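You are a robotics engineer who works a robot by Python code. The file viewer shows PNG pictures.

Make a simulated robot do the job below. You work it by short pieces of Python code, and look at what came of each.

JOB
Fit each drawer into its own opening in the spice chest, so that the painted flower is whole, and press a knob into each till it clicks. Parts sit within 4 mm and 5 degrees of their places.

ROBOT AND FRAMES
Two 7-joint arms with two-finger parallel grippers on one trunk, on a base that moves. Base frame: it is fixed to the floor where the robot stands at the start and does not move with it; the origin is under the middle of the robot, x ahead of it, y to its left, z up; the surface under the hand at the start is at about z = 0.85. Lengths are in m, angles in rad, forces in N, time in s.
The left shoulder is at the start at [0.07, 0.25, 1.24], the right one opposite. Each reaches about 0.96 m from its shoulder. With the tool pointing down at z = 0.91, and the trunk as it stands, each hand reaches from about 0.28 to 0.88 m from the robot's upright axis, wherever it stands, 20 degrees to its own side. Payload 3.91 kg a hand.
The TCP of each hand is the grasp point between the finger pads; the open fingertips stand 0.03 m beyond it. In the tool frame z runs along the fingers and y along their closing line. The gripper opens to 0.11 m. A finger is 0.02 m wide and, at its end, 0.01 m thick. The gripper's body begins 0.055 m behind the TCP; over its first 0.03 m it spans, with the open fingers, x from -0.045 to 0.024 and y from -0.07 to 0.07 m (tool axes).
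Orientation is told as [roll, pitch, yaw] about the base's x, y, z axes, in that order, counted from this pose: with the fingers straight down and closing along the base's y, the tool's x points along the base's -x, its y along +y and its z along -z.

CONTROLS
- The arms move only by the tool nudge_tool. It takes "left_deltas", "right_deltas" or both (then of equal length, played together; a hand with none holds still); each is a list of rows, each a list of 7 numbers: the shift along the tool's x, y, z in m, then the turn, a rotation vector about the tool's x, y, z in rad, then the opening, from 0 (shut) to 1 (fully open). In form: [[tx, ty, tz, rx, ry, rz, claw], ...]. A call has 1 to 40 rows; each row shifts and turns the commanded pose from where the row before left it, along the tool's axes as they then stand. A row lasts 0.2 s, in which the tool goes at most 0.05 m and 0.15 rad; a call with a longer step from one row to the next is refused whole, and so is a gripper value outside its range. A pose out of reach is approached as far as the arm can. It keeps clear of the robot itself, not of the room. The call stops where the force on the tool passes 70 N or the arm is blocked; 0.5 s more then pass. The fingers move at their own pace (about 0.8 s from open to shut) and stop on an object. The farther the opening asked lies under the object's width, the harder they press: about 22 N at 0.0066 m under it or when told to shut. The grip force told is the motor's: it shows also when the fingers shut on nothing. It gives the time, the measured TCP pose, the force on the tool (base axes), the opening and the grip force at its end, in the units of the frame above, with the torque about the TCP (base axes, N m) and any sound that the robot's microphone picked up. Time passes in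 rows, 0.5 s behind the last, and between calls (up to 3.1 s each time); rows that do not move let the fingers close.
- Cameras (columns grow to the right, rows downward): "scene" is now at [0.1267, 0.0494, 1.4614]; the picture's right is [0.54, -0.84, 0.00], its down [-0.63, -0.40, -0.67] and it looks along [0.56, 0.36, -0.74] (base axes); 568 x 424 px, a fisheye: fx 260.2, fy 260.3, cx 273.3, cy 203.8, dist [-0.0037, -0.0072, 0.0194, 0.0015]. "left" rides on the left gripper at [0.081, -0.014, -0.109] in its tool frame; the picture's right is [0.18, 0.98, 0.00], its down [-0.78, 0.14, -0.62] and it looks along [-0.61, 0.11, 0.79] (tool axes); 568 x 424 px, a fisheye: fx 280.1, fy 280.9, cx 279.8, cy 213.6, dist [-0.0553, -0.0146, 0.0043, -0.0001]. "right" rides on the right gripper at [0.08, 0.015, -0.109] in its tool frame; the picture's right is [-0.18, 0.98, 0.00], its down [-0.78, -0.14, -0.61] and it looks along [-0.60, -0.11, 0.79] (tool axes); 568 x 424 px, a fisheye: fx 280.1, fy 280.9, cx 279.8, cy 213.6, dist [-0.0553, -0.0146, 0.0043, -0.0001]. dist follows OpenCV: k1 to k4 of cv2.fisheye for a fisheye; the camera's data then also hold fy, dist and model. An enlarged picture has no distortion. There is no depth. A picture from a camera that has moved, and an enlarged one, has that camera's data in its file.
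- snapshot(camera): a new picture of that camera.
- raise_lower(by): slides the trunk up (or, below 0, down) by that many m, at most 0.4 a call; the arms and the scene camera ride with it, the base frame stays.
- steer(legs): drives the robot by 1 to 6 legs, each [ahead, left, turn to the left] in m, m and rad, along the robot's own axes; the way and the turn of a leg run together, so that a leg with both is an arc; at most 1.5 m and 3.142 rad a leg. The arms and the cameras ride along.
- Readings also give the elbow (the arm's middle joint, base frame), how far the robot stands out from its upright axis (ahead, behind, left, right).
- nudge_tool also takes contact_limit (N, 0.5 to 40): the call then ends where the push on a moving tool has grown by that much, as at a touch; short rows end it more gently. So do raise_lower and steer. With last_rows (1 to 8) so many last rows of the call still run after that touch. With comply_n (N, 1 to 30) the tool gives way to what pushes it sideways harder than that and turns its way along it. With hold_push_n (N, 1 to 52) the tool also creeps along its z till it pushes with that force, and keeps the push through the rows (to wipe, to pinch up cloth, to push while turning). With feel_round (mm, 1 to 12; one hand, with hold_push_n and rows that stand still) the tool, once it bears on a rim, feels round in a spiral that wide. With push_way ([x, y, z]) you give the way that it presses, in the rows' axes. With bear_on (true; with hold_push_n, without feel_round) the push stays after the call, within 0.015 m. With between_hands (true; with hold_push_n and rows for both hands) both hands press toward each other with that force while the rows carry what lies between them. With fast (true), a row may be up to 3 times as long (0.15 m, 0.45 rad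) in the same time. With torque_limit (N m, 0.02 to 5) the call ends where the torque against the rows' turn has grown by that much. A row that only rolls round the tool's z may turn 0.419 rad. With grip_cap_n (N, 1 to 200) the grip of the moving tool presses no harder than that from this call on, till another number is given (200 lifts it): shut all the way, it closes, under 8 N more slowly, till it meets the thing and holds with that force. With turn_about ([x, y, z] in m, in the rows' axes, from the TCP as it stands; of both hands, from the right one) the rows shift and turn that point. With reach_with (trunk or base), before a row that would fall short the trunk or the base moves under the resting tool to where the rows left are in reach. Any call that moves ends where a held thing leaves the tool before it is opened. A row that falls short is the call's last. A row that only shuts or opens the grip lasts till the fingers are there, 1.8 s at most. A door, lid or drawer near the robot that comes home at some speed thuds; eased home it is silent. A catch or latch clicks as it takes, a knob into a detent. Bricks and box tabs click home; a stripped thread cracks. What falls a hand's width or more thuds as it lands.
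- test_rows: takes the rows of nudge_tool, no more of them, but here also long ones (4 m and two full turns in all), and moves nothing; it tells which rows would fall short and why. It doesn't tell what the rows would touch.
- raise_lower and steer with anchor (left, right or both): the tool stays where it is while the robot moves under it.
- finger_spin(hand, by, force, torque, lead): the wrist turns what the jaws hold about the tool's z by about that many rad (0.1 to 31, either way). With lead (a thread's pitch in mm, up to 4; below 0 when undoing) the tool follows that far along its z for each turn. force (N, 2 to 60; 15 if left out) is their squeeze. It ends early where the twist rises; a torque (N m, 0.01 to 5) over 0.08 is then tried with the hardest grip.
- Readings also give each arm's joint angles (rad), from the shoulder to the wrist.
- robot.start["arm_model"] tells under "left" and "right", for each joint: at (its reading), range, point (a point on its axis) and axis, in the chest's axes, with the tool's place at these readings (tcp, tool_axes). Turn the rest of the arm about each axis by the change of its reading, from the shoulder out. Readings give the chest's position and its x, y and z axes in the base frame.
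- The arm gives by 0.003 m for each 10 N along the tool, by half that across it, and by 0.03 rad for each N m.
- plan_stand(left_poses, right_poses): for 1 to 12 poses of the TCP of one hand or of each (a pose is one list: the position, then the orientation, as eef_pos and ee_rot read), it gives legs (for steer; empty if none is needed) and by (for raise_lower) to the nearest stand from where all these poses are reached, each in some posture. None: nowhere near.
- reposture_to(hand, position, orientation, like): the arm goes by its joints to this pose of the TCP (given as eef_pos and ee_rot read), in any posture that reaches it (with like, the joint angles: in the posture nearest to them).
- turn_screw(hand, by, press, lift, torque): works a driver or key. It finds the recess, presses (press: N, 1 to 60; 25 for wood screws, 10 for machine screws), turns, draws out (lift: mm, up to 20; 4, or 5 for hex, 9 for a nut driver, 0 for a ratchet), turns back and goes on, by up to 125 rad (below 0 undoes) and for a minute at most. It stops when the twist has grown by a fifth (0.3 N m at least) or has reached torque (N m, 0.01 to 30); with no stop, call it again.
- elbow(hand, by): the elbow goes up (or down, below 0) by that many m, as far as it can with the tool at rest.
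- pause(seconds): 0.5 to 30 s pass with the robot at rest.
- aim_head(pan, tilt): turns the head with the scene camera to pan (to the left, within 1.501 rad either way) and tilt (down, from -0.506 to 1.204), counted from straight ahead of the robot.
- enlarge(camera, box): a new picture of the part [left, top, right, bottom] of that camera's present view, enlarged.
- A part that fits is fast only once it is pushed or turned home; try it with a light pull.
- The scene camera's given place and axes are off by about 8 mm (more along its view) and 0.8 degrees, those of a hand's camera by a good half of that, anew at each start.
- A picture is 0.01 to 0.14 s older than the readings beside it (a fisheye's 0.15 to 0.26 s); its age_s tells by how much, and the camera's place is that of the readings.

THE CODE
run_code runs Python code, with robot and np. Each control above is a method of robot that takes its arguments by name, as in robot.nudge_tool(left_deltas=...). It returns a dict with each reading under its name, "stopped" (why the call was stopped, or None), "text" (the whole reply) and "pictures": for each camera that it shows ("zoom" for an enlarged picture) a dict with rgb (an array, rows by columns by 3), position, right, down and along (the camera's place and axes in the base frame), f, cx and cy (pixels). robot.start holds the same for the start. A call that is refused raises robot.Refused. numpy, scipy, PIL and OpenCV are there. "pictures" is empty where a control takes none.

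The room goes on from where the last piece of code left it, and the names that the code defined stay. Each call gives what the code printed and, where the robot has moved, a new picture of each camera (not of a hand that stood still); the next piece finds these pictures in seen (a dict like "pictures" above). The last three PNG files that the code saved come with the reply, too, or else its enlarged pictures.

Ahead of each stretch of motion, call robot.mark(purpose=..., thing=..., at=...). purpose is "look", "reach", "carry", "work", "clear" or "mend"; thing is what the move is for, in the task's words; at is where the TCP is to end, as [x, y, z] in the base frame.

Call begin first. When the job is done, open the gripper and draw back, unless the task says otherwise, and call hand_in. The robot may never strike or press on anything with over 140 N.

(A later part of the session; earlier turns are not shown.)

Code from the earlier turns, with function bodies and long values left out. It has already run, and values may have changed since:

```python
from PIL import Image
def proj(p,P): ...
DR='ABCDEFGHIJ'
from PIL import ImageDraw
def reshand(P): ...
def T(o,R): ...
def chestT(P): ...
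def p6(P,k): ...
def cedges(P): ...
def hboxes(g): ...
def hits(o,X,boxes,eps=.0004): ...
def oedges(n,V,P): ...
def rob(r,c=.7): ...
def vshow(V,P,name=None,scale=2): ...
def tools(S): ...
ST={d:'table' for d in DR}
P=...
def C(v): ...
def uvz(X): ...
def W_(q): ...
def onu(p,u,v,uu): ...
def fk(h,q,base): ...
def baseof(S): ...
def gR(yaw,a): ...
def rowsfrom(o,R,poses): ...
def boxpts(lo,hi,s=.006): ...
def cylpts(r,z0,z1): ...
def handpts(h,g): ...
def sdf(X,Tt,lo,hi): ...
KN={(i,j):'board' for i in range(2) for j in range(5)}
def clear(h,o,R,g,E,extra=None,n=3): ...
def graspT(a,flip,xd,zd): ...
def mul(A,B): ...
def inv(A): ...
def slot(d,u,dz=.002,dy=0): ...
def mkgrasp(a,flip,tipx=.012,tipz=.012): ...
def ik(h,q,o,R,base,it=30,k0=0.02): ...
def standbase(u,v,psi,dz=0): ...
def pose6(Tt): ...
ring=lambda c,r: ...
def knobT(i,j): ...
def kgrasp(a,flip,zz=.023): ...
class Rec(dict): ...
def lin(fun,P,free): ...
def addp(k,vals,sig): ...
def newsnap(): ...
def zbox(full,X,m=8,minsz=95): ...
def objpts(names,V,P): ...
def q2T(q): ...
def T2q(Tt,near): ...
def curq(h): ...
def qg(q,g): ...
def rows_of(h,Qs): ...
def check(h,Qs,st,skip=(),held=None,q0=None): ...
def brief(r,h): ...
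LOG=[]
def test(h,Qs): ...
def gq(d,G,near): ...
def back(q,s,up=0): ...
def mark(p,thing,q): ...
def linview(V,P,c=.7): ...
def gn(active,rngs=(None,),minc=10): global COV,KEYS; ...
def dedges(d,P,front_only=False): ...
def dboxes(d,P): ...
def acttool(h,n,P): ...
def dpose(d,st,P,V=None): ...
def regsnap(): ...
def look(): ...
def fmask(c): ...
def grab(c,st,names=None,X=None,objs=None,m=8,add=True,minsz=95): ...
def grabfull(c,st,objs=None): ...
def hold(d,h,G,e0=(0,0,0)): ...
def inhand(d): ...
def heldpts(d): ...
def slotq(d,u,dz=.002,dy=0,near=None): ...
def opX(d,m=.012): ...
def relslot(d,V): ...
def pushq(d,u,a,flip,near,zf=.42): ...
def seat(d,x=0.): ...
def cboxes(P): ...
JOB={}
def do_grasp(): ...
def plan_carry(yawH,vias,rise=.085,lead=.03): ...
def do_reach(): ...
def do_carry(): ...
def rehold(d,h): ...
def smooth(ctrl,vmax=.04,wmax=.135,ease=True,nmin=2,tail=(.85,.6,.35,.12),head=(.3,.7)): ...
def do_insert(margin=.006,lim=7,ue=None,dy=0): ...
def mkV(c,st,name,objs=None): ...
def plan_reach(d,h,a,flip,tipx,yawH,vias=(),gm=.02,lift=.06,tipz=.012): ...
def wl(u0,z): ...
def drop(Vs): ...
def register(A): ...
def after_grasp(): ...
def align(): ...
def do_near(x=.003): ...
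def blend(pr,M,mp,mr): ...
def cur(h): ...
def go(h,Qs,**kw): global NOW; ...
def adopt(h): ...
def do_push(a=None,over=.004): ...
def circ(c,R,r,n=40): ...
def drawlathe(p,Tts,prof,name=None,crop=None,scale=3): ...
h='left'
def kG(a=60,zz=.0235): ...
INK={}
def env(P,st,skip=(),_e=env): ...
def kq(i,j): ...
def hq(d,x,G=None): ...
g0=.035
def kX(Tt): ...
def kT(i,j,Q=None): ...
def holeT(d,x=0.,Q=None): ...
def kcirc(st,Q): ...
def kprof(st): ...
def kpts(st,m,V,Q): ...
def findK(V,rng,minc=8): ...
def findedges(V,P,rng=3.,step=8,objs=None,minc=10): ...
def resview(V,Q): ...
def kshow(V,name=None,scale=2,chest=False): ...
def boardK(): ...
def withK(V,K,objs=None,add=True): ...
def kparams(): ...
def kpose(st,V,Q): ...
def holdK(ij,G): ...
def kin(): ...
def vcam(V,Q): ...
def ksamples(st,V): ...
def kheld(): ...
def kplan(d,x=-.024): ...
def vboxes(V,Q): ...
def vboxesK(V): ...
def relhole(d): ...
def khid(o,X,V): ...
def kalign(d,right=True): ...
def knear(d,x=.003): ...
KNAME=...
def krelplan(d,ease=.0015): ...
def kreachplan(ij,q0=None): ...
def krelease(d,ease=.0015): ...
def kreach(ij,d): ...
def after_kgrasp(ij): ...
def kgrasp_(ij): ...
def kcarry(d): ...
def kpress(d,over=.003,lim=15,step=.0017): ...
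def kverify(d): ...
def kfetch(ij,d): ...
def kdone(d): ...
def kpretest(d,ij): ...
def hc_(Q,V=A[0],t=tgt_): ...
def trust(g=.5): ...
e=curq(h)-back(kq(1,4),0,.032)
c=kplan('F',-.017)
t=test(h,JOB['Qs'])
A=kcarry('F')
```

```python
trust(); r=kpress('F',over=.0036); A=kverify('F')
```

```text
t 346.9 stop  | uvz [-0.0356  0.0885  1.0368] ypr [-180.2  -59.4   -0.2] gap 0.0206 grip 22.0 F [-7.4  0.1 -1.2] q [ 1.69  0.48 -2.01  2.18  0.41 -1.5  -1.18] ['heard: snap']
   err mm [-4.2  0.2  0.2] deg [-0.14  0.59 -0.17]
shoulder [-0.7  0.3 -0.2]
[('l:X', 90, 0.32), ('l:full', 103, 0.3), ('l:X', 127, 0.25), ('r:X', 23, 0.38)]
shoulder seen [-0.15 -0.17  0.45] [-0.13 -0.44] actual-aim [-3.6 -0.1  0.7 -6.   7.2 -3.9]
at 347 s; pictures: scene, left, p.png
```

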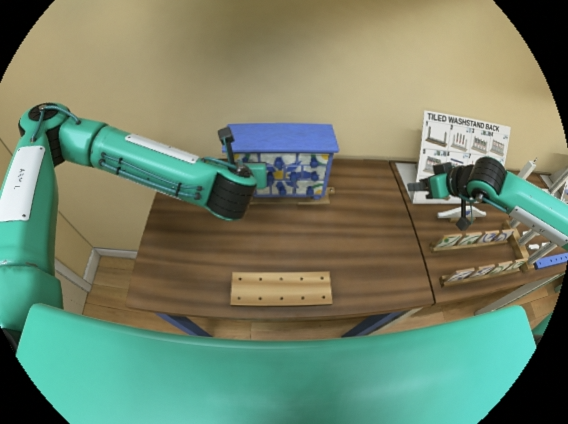

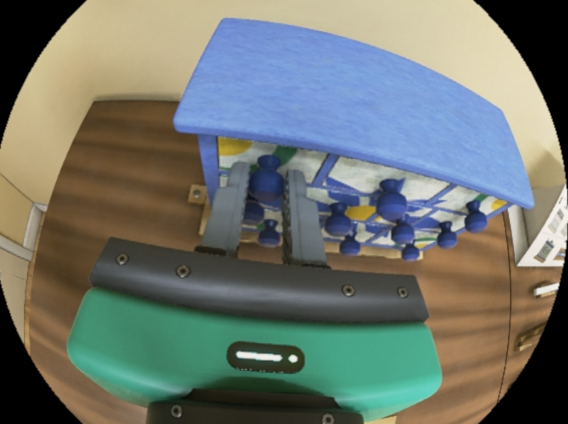

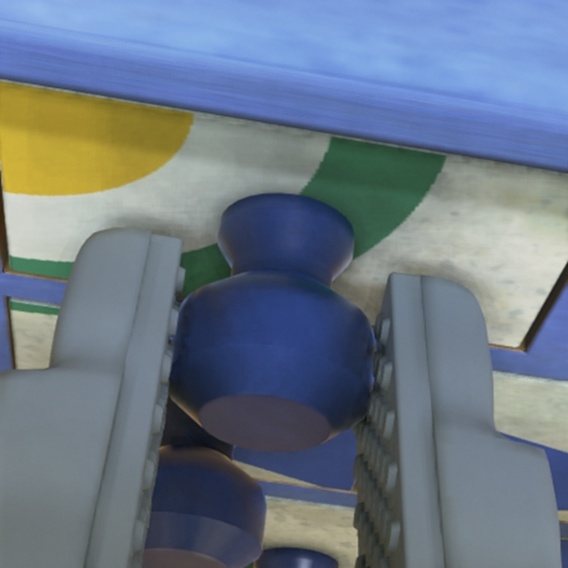

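```python
INK['F']=1; KN[(1,4)]='in'
R1=krelplan('F',.0027); qe=R1[-1][:6]; qf=qe+[-.085,.075,.025,0,0,0]
Q2=smooth([qg(qe,g0),qg(qe+[-.05,.01,.01,0,0,0],.05),qg(qf,.08)],vmax=.03,head=(.6,.9))
print(check(h,R1[2:]+Q2,ST,['nF','chest','F'],q0=R1[2])); t=test(h,R1+Q2); print(t); assert t.startswith('every row is in reach')
mark('clear',KNAME['F'],qf); go(h,R1+Q2+Q2[-1:]*2); look()
Xc=np.concatenate([kX(holeT(d)) for d in DR]+[opX(d,.012) for d in DR])
FIN={}
for c in 'slr':
    FIN[c]=grab(c,ST,X=Xc,add=False,m=2); Image.fromarray(FIN[c]['pic']['rgb']).resize((1136,1136),Image.LANCZOS).save(f'/tmp/fin_{c}.png')
```

```text
[(12.6, 'fing', 'D', 0), (24.5, 'fing', 'top', 3)]
left hand would fall short: row 11, 12, 13 (row 11: joint 4 at its end (1 is at the shoulder); short by 0.008 m and 0.0 rad; the last pose is in reach with the trunk moved by 0.1 m; with reach_with the robot looks for a place from which the rows are in reach)
Traceback (most recent call last):
  File "code125", line 4, in <module>
    print(check(h,R1[2:]+Q2,ST,['nF','chest','F'],q0=R1[2])); t=test(h,R1+Q2); print(t); assert t.startswith('every row is in reach')
                                                                                                ~~~~~~~~~~~~^^^^^^^^^^^^^^^^^^^^^^^^^
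AssertionError
at 347 s; pictures: scene
```

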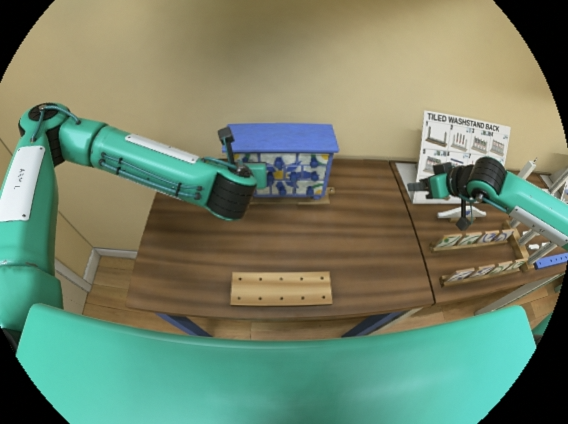

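```python
for dq in ([-.08,.06,.01,0,.25,0],[-.07,.07,.0,0,.2,0],[-.07,.05,0,0,.1,0],[-.09,.07,.0,0,.35,0]):
    qf=qe+dq; Q2=smooth([qg(qe,g0),qg(qe+[-.045,.01,.005,0,.05,0],.05),qg(qf,.08)],vmax=.03,head=(.6,.9))
    print(dq,check(h,Q2,ST,[],q0=R1[-1]),check(h,Q2[-1:],ST,[],q0=Q2[-1]),test(h,R1+Q2)[:120])
```

```text
[-0.08, 0.06, 0.01, 0, 0.25, 0] [(27.9, 'fing', 'nF', 0)] [(103.2, 'fing', 'nF', 0)] left hand would fall short: row 14 (row 14: joint 4 at its end (1 is at the shoulder); short by 0.004 m and 0.0 rad; the
[-0.07, 0.07, 0.0, 0, 0.2, 0] [(27.9, 'fing', 'nF', 0)] [(93.0, 'fing', 'nF', 0)] every row is in reach
[-0.07, 0.05, 0, 0, 0.1, 0] [(28.7, 'fing', 'nF', 0)] [(91.4, 'fing', 'nF', 0)] every row is in reach
[-0.09, 0.07, 0.0, 0, 0.35, 0] [(28.7, 'fing', 'nF', 0)] [(115.1, 'fing', 'nF', 0)] left hand would fall short: row 14 (row 14: joint 4 at its end (1 is at the shoulder); short by 0.005 m and 0.017 rad; t
at 347 s; pictures: scene
```

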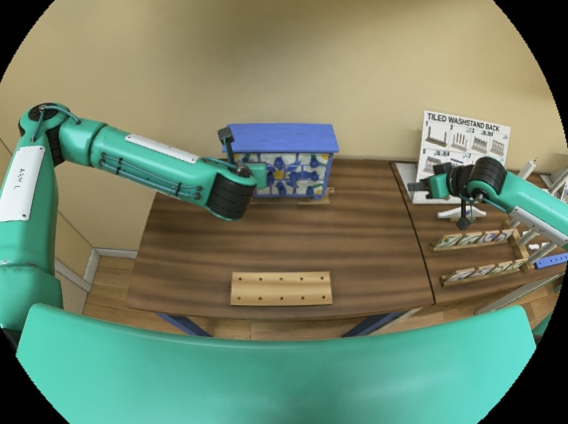

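```python
qf=qe+[-.07,.07,.0,0,.2,0]; Q2=smooth([qg(qe,g0),qg(qe+[-.045,.01,.005,0,.05,0],.05),qg(qf,.08)],vmax=.03,head=(.6,.9))
mark('clear',KNAME['F'],qf); go(h,R1+Q2+Q2[-1:]*2); look()
Xc=np.concatenate([kX(holeT(d)) for d in DR]+[opX(d,.012) for d in DR])
FIN={}
for c in 'slr':
    FIN[c]=grab(c,ST,X=Xc,add=False,m=2); Image.fromarray(FIN[c]['pic']['rgb']).resize((1136,1136),Image.LANCZOS).save(f'/tmp/fin_{c}.png')
```

```text
t 350.8 stop  | uvz [-0.1446  0.1571  1.0433] ypr [-180.   -48.6    0.1] gap 0.08 grip 0.1 F [-0.2 -0.   0.5] q [ 1.75  0.69 -2.02  2.52  0.56 -1.56 -1.17] []
   err mm [-0.  -1.1  0.7] deg [ 0.06 -0.19  0.14]
at 351 s; pictures: scene, left, fin_s.png, fin_l.png, fin_r.png
```

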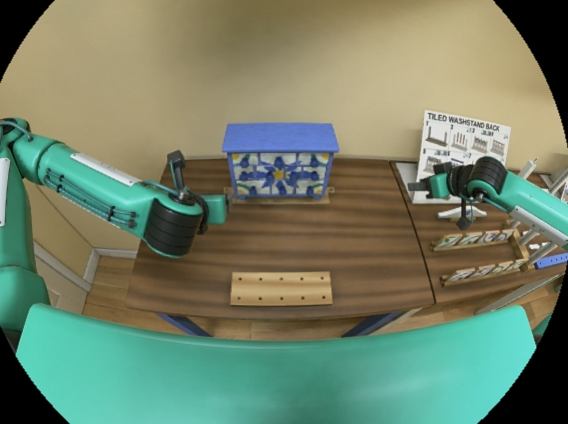

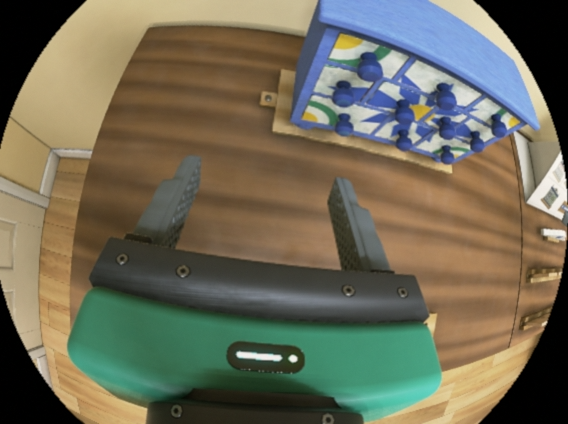

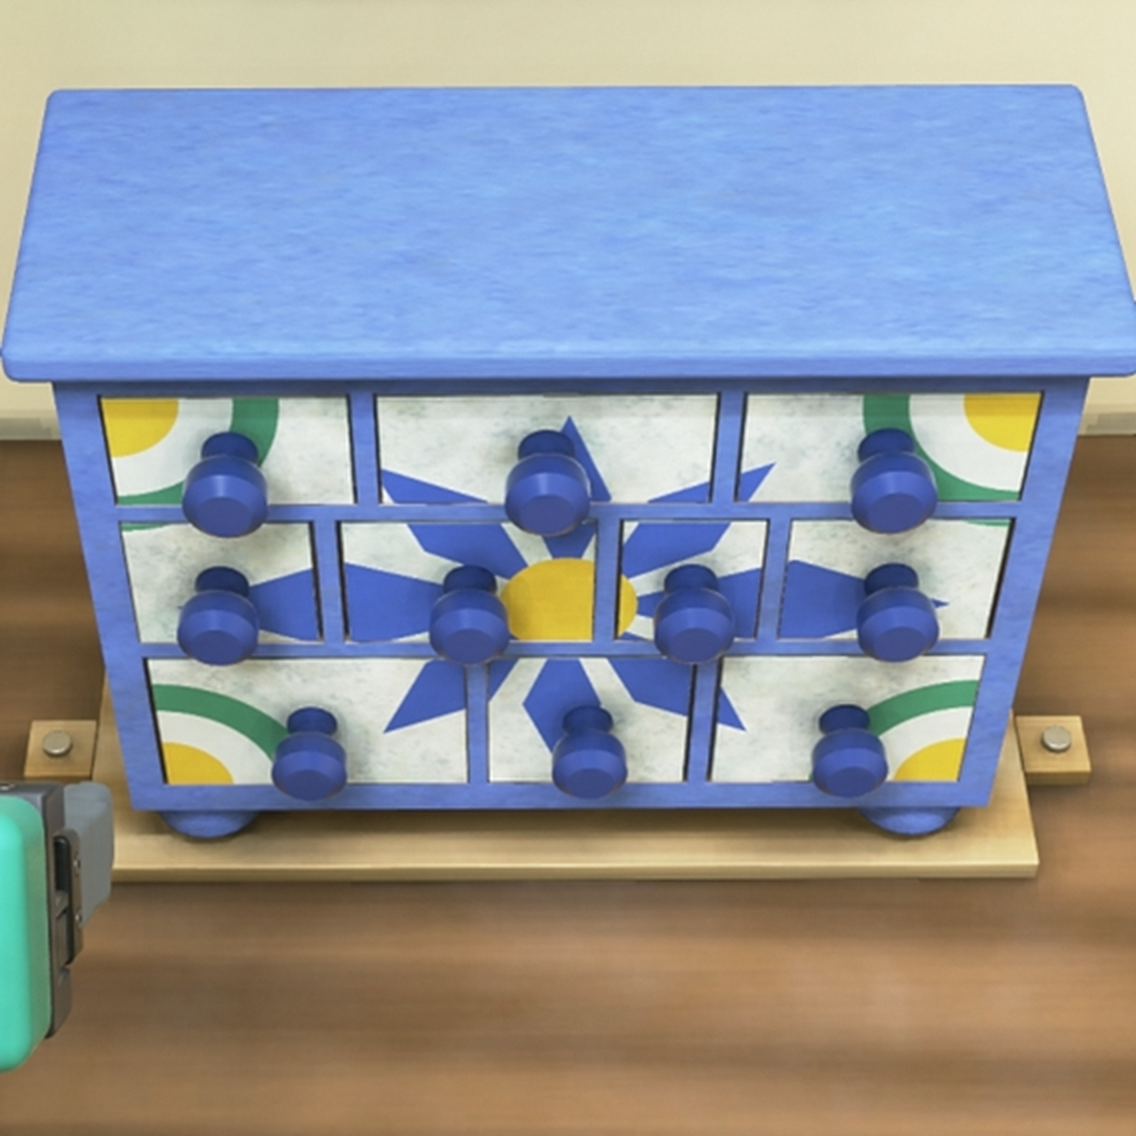

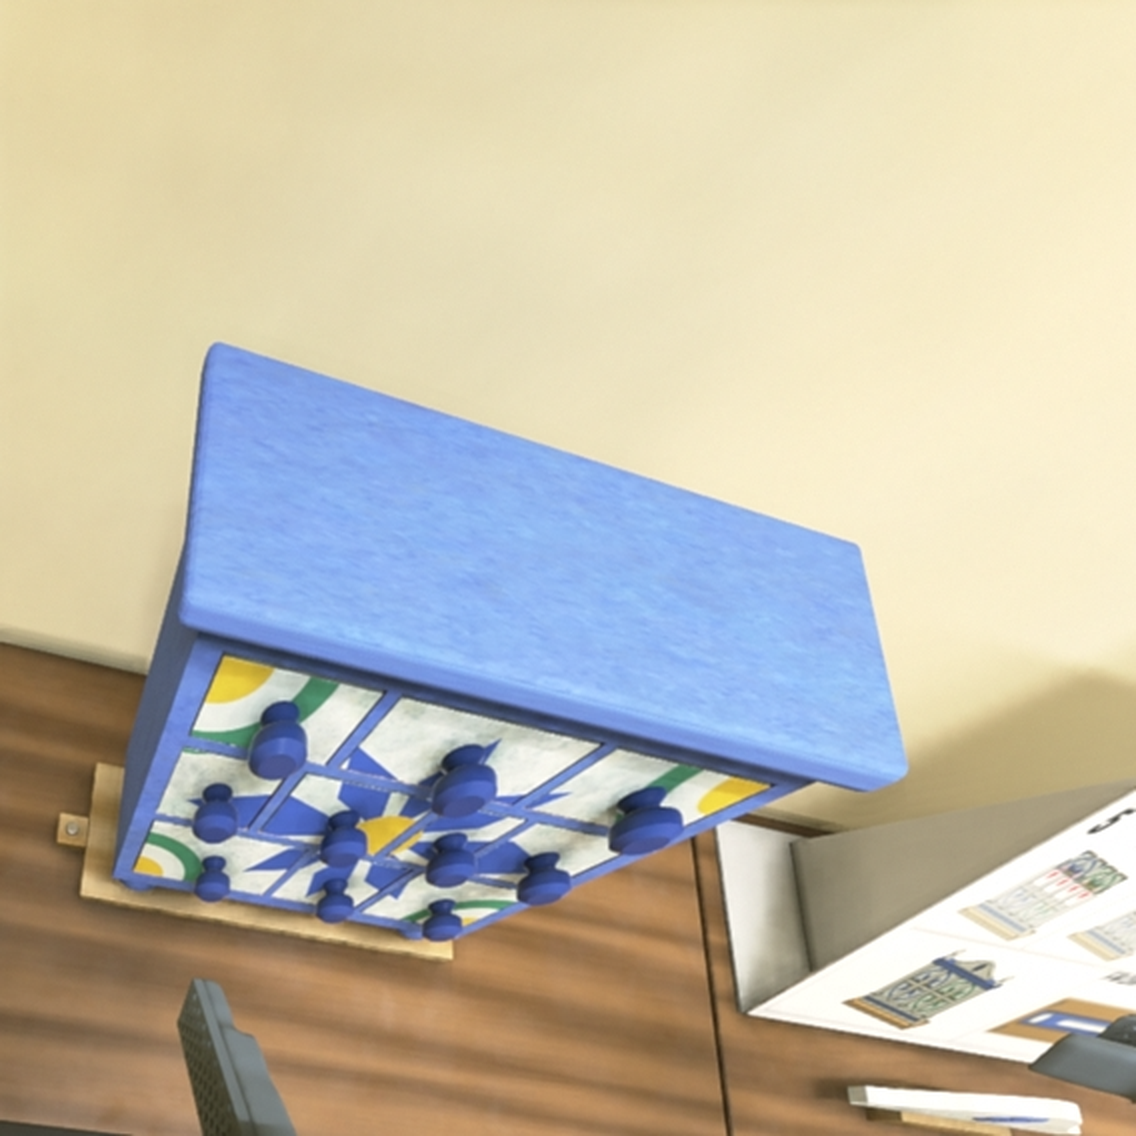

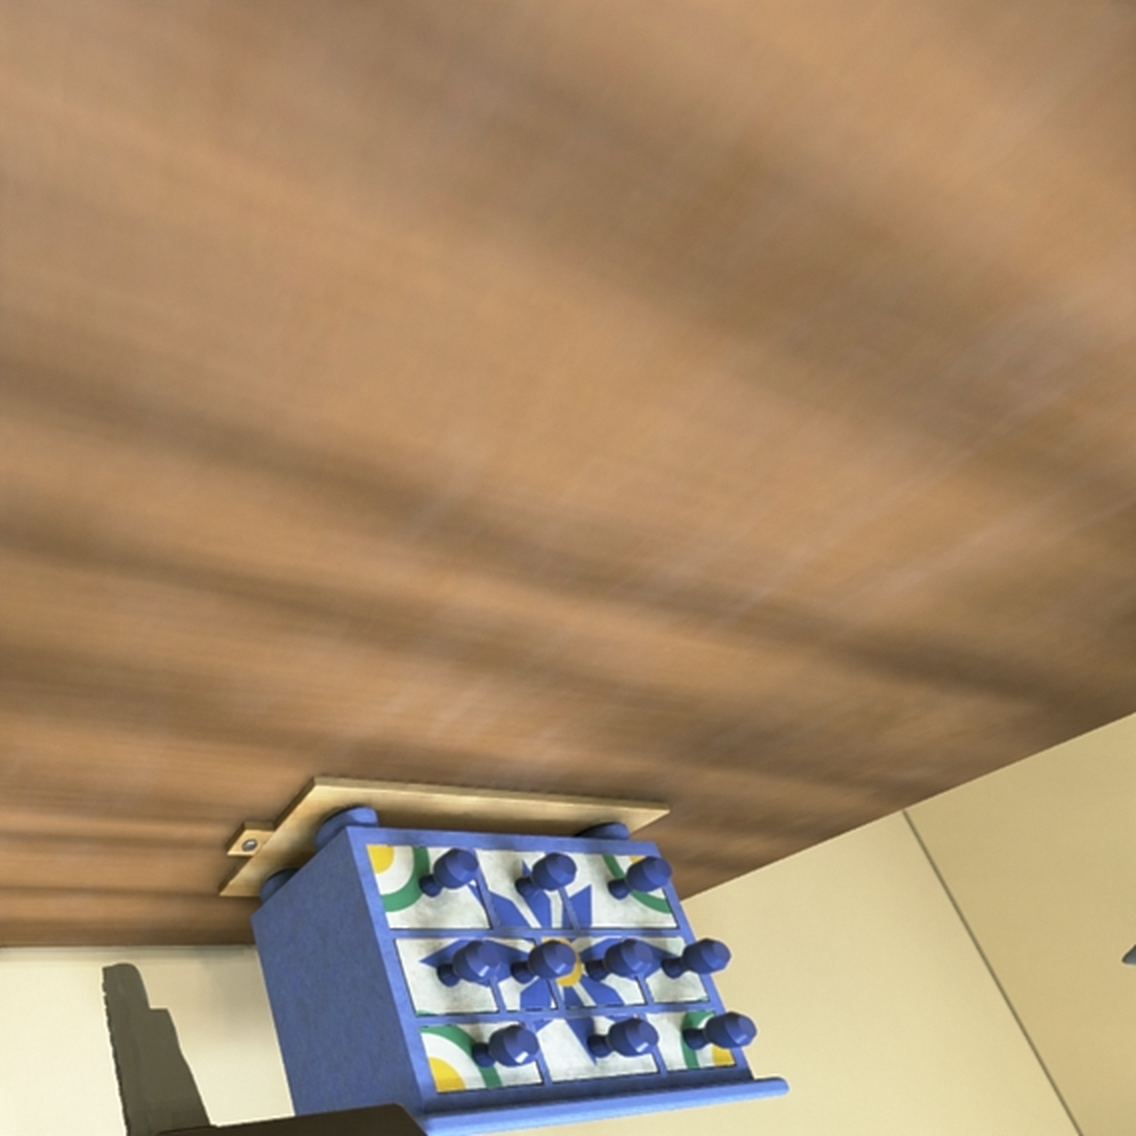

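```python
print('snaps',sum('snap' in x[2]['text'] for x in LOG), [ (x[2]['time'],l) for x in LOG for l in x[2]['text'].split('\n') if l.startswith('heard')])
Xs=np.concatenate([kX(holeT(d)) for d in DR])
B=[]
for c in 'sr':
    V=grab(c,ST,X=Xs,m=0,minsz=60,add=False); withK(V,[],['chest']); V['ink']=list(INK); B.append(V)
print(register(B))
th=np.linspace(0,2*np.pi,28,endpoint=False)
for V,c in zip(B,'sr'):
    p=vcam(V,P); im=Image.fromarray(p['rgb']).resize((1136,1136),Image.LANCZOS); dr=ImageDraw.Draw(im)
    for d in DR:
        o,R=holeT(d)
        for x,rr in ((-.0236,.0066),):
            Xr=o+np.c_[np.full_like(th,x),rr*np.cos(th),rr*np.sin(th)]@R.T
            for a,b in (proj(p,Xr)+.5)*2-.5: dr.rectangle([a-1,b-1,a+1,b+1],fill='red')
    im.save(f'/tmp/chk_{c}.png')
```

```text
snaps 10 [(214.1, 'heard: snap'), (228.6, 'heard: snap'), (243.4, 'heard: snap'), (257.9, 'heard: snap'), (272.6, 'heard: snap'), (287.3, 'heard: snap'), (302.0, 'heard: snap'), (316.9, 'heard: snap'), (331.9, 'heard: snap'), (346.9, 'heard: snap')]
[('s:X', 299, 0.28), ('r:X', 253, 0.2)]
at 351 s; pictures: chk_s.png, chk_r.png
```

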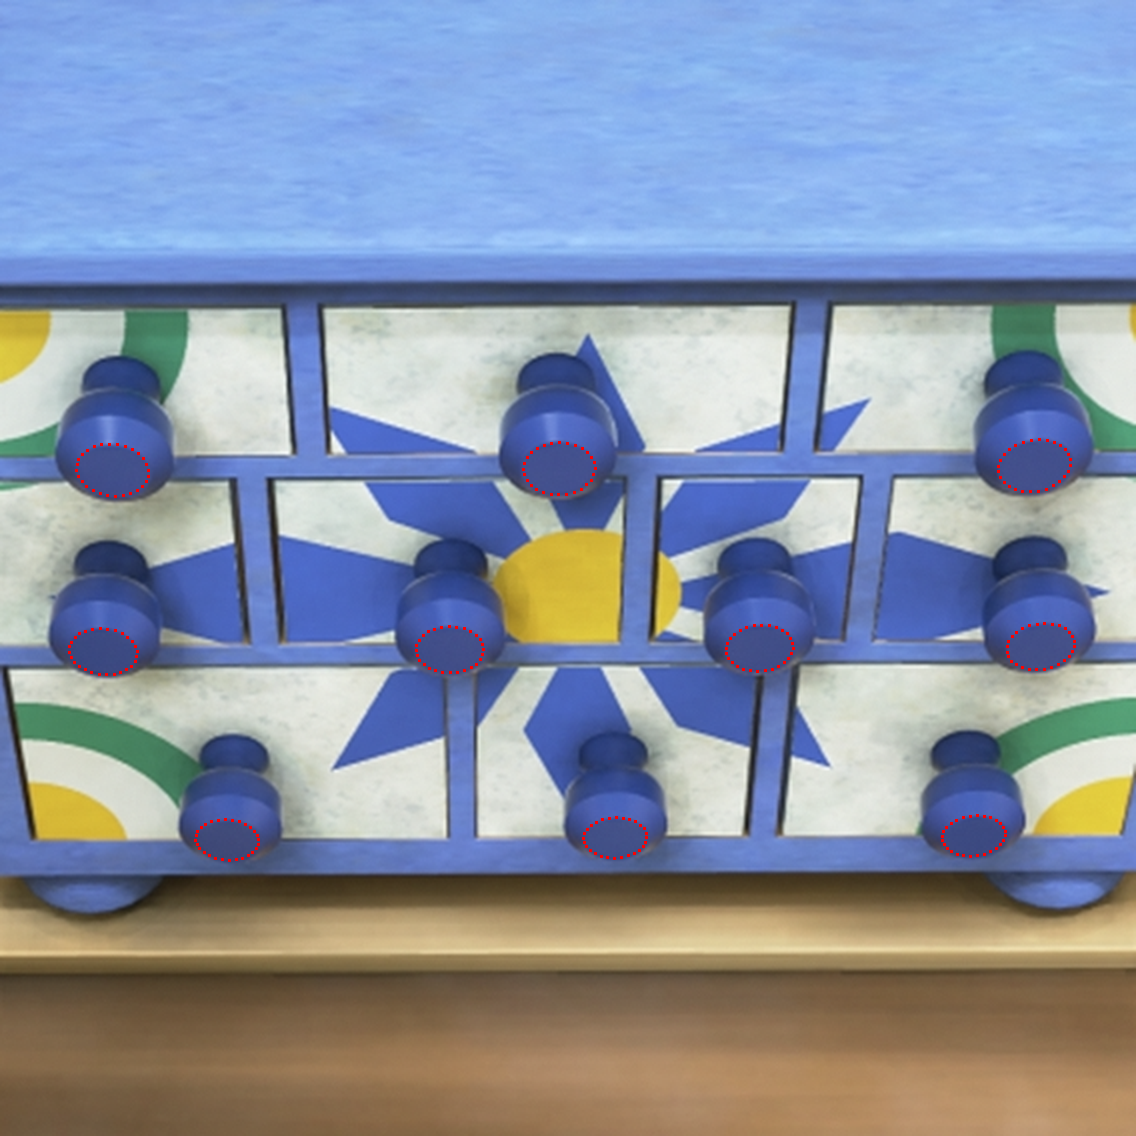

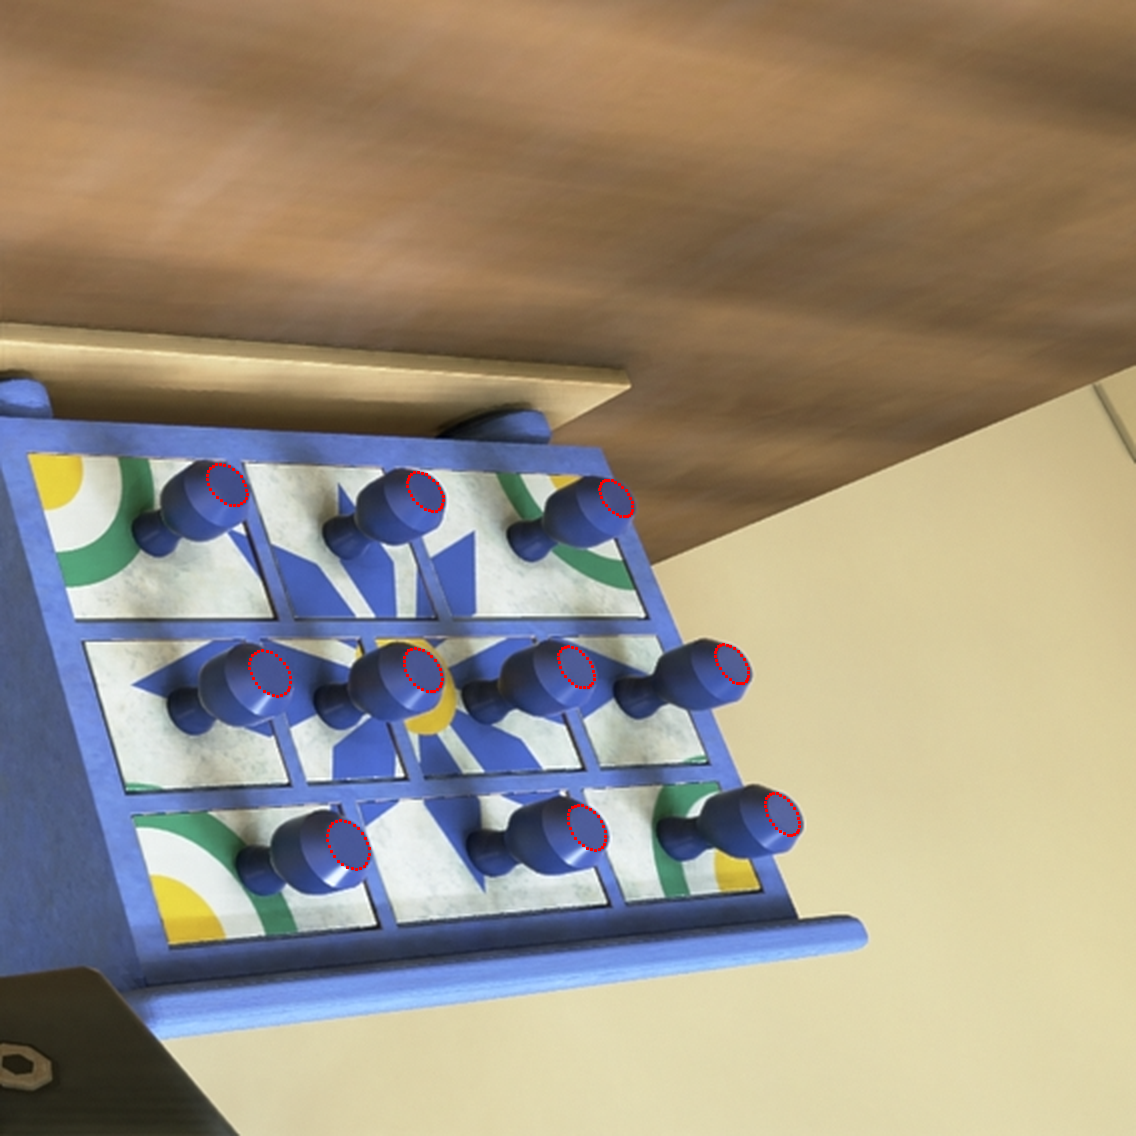

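Request:
hand_in()

```text
Handed in.
```

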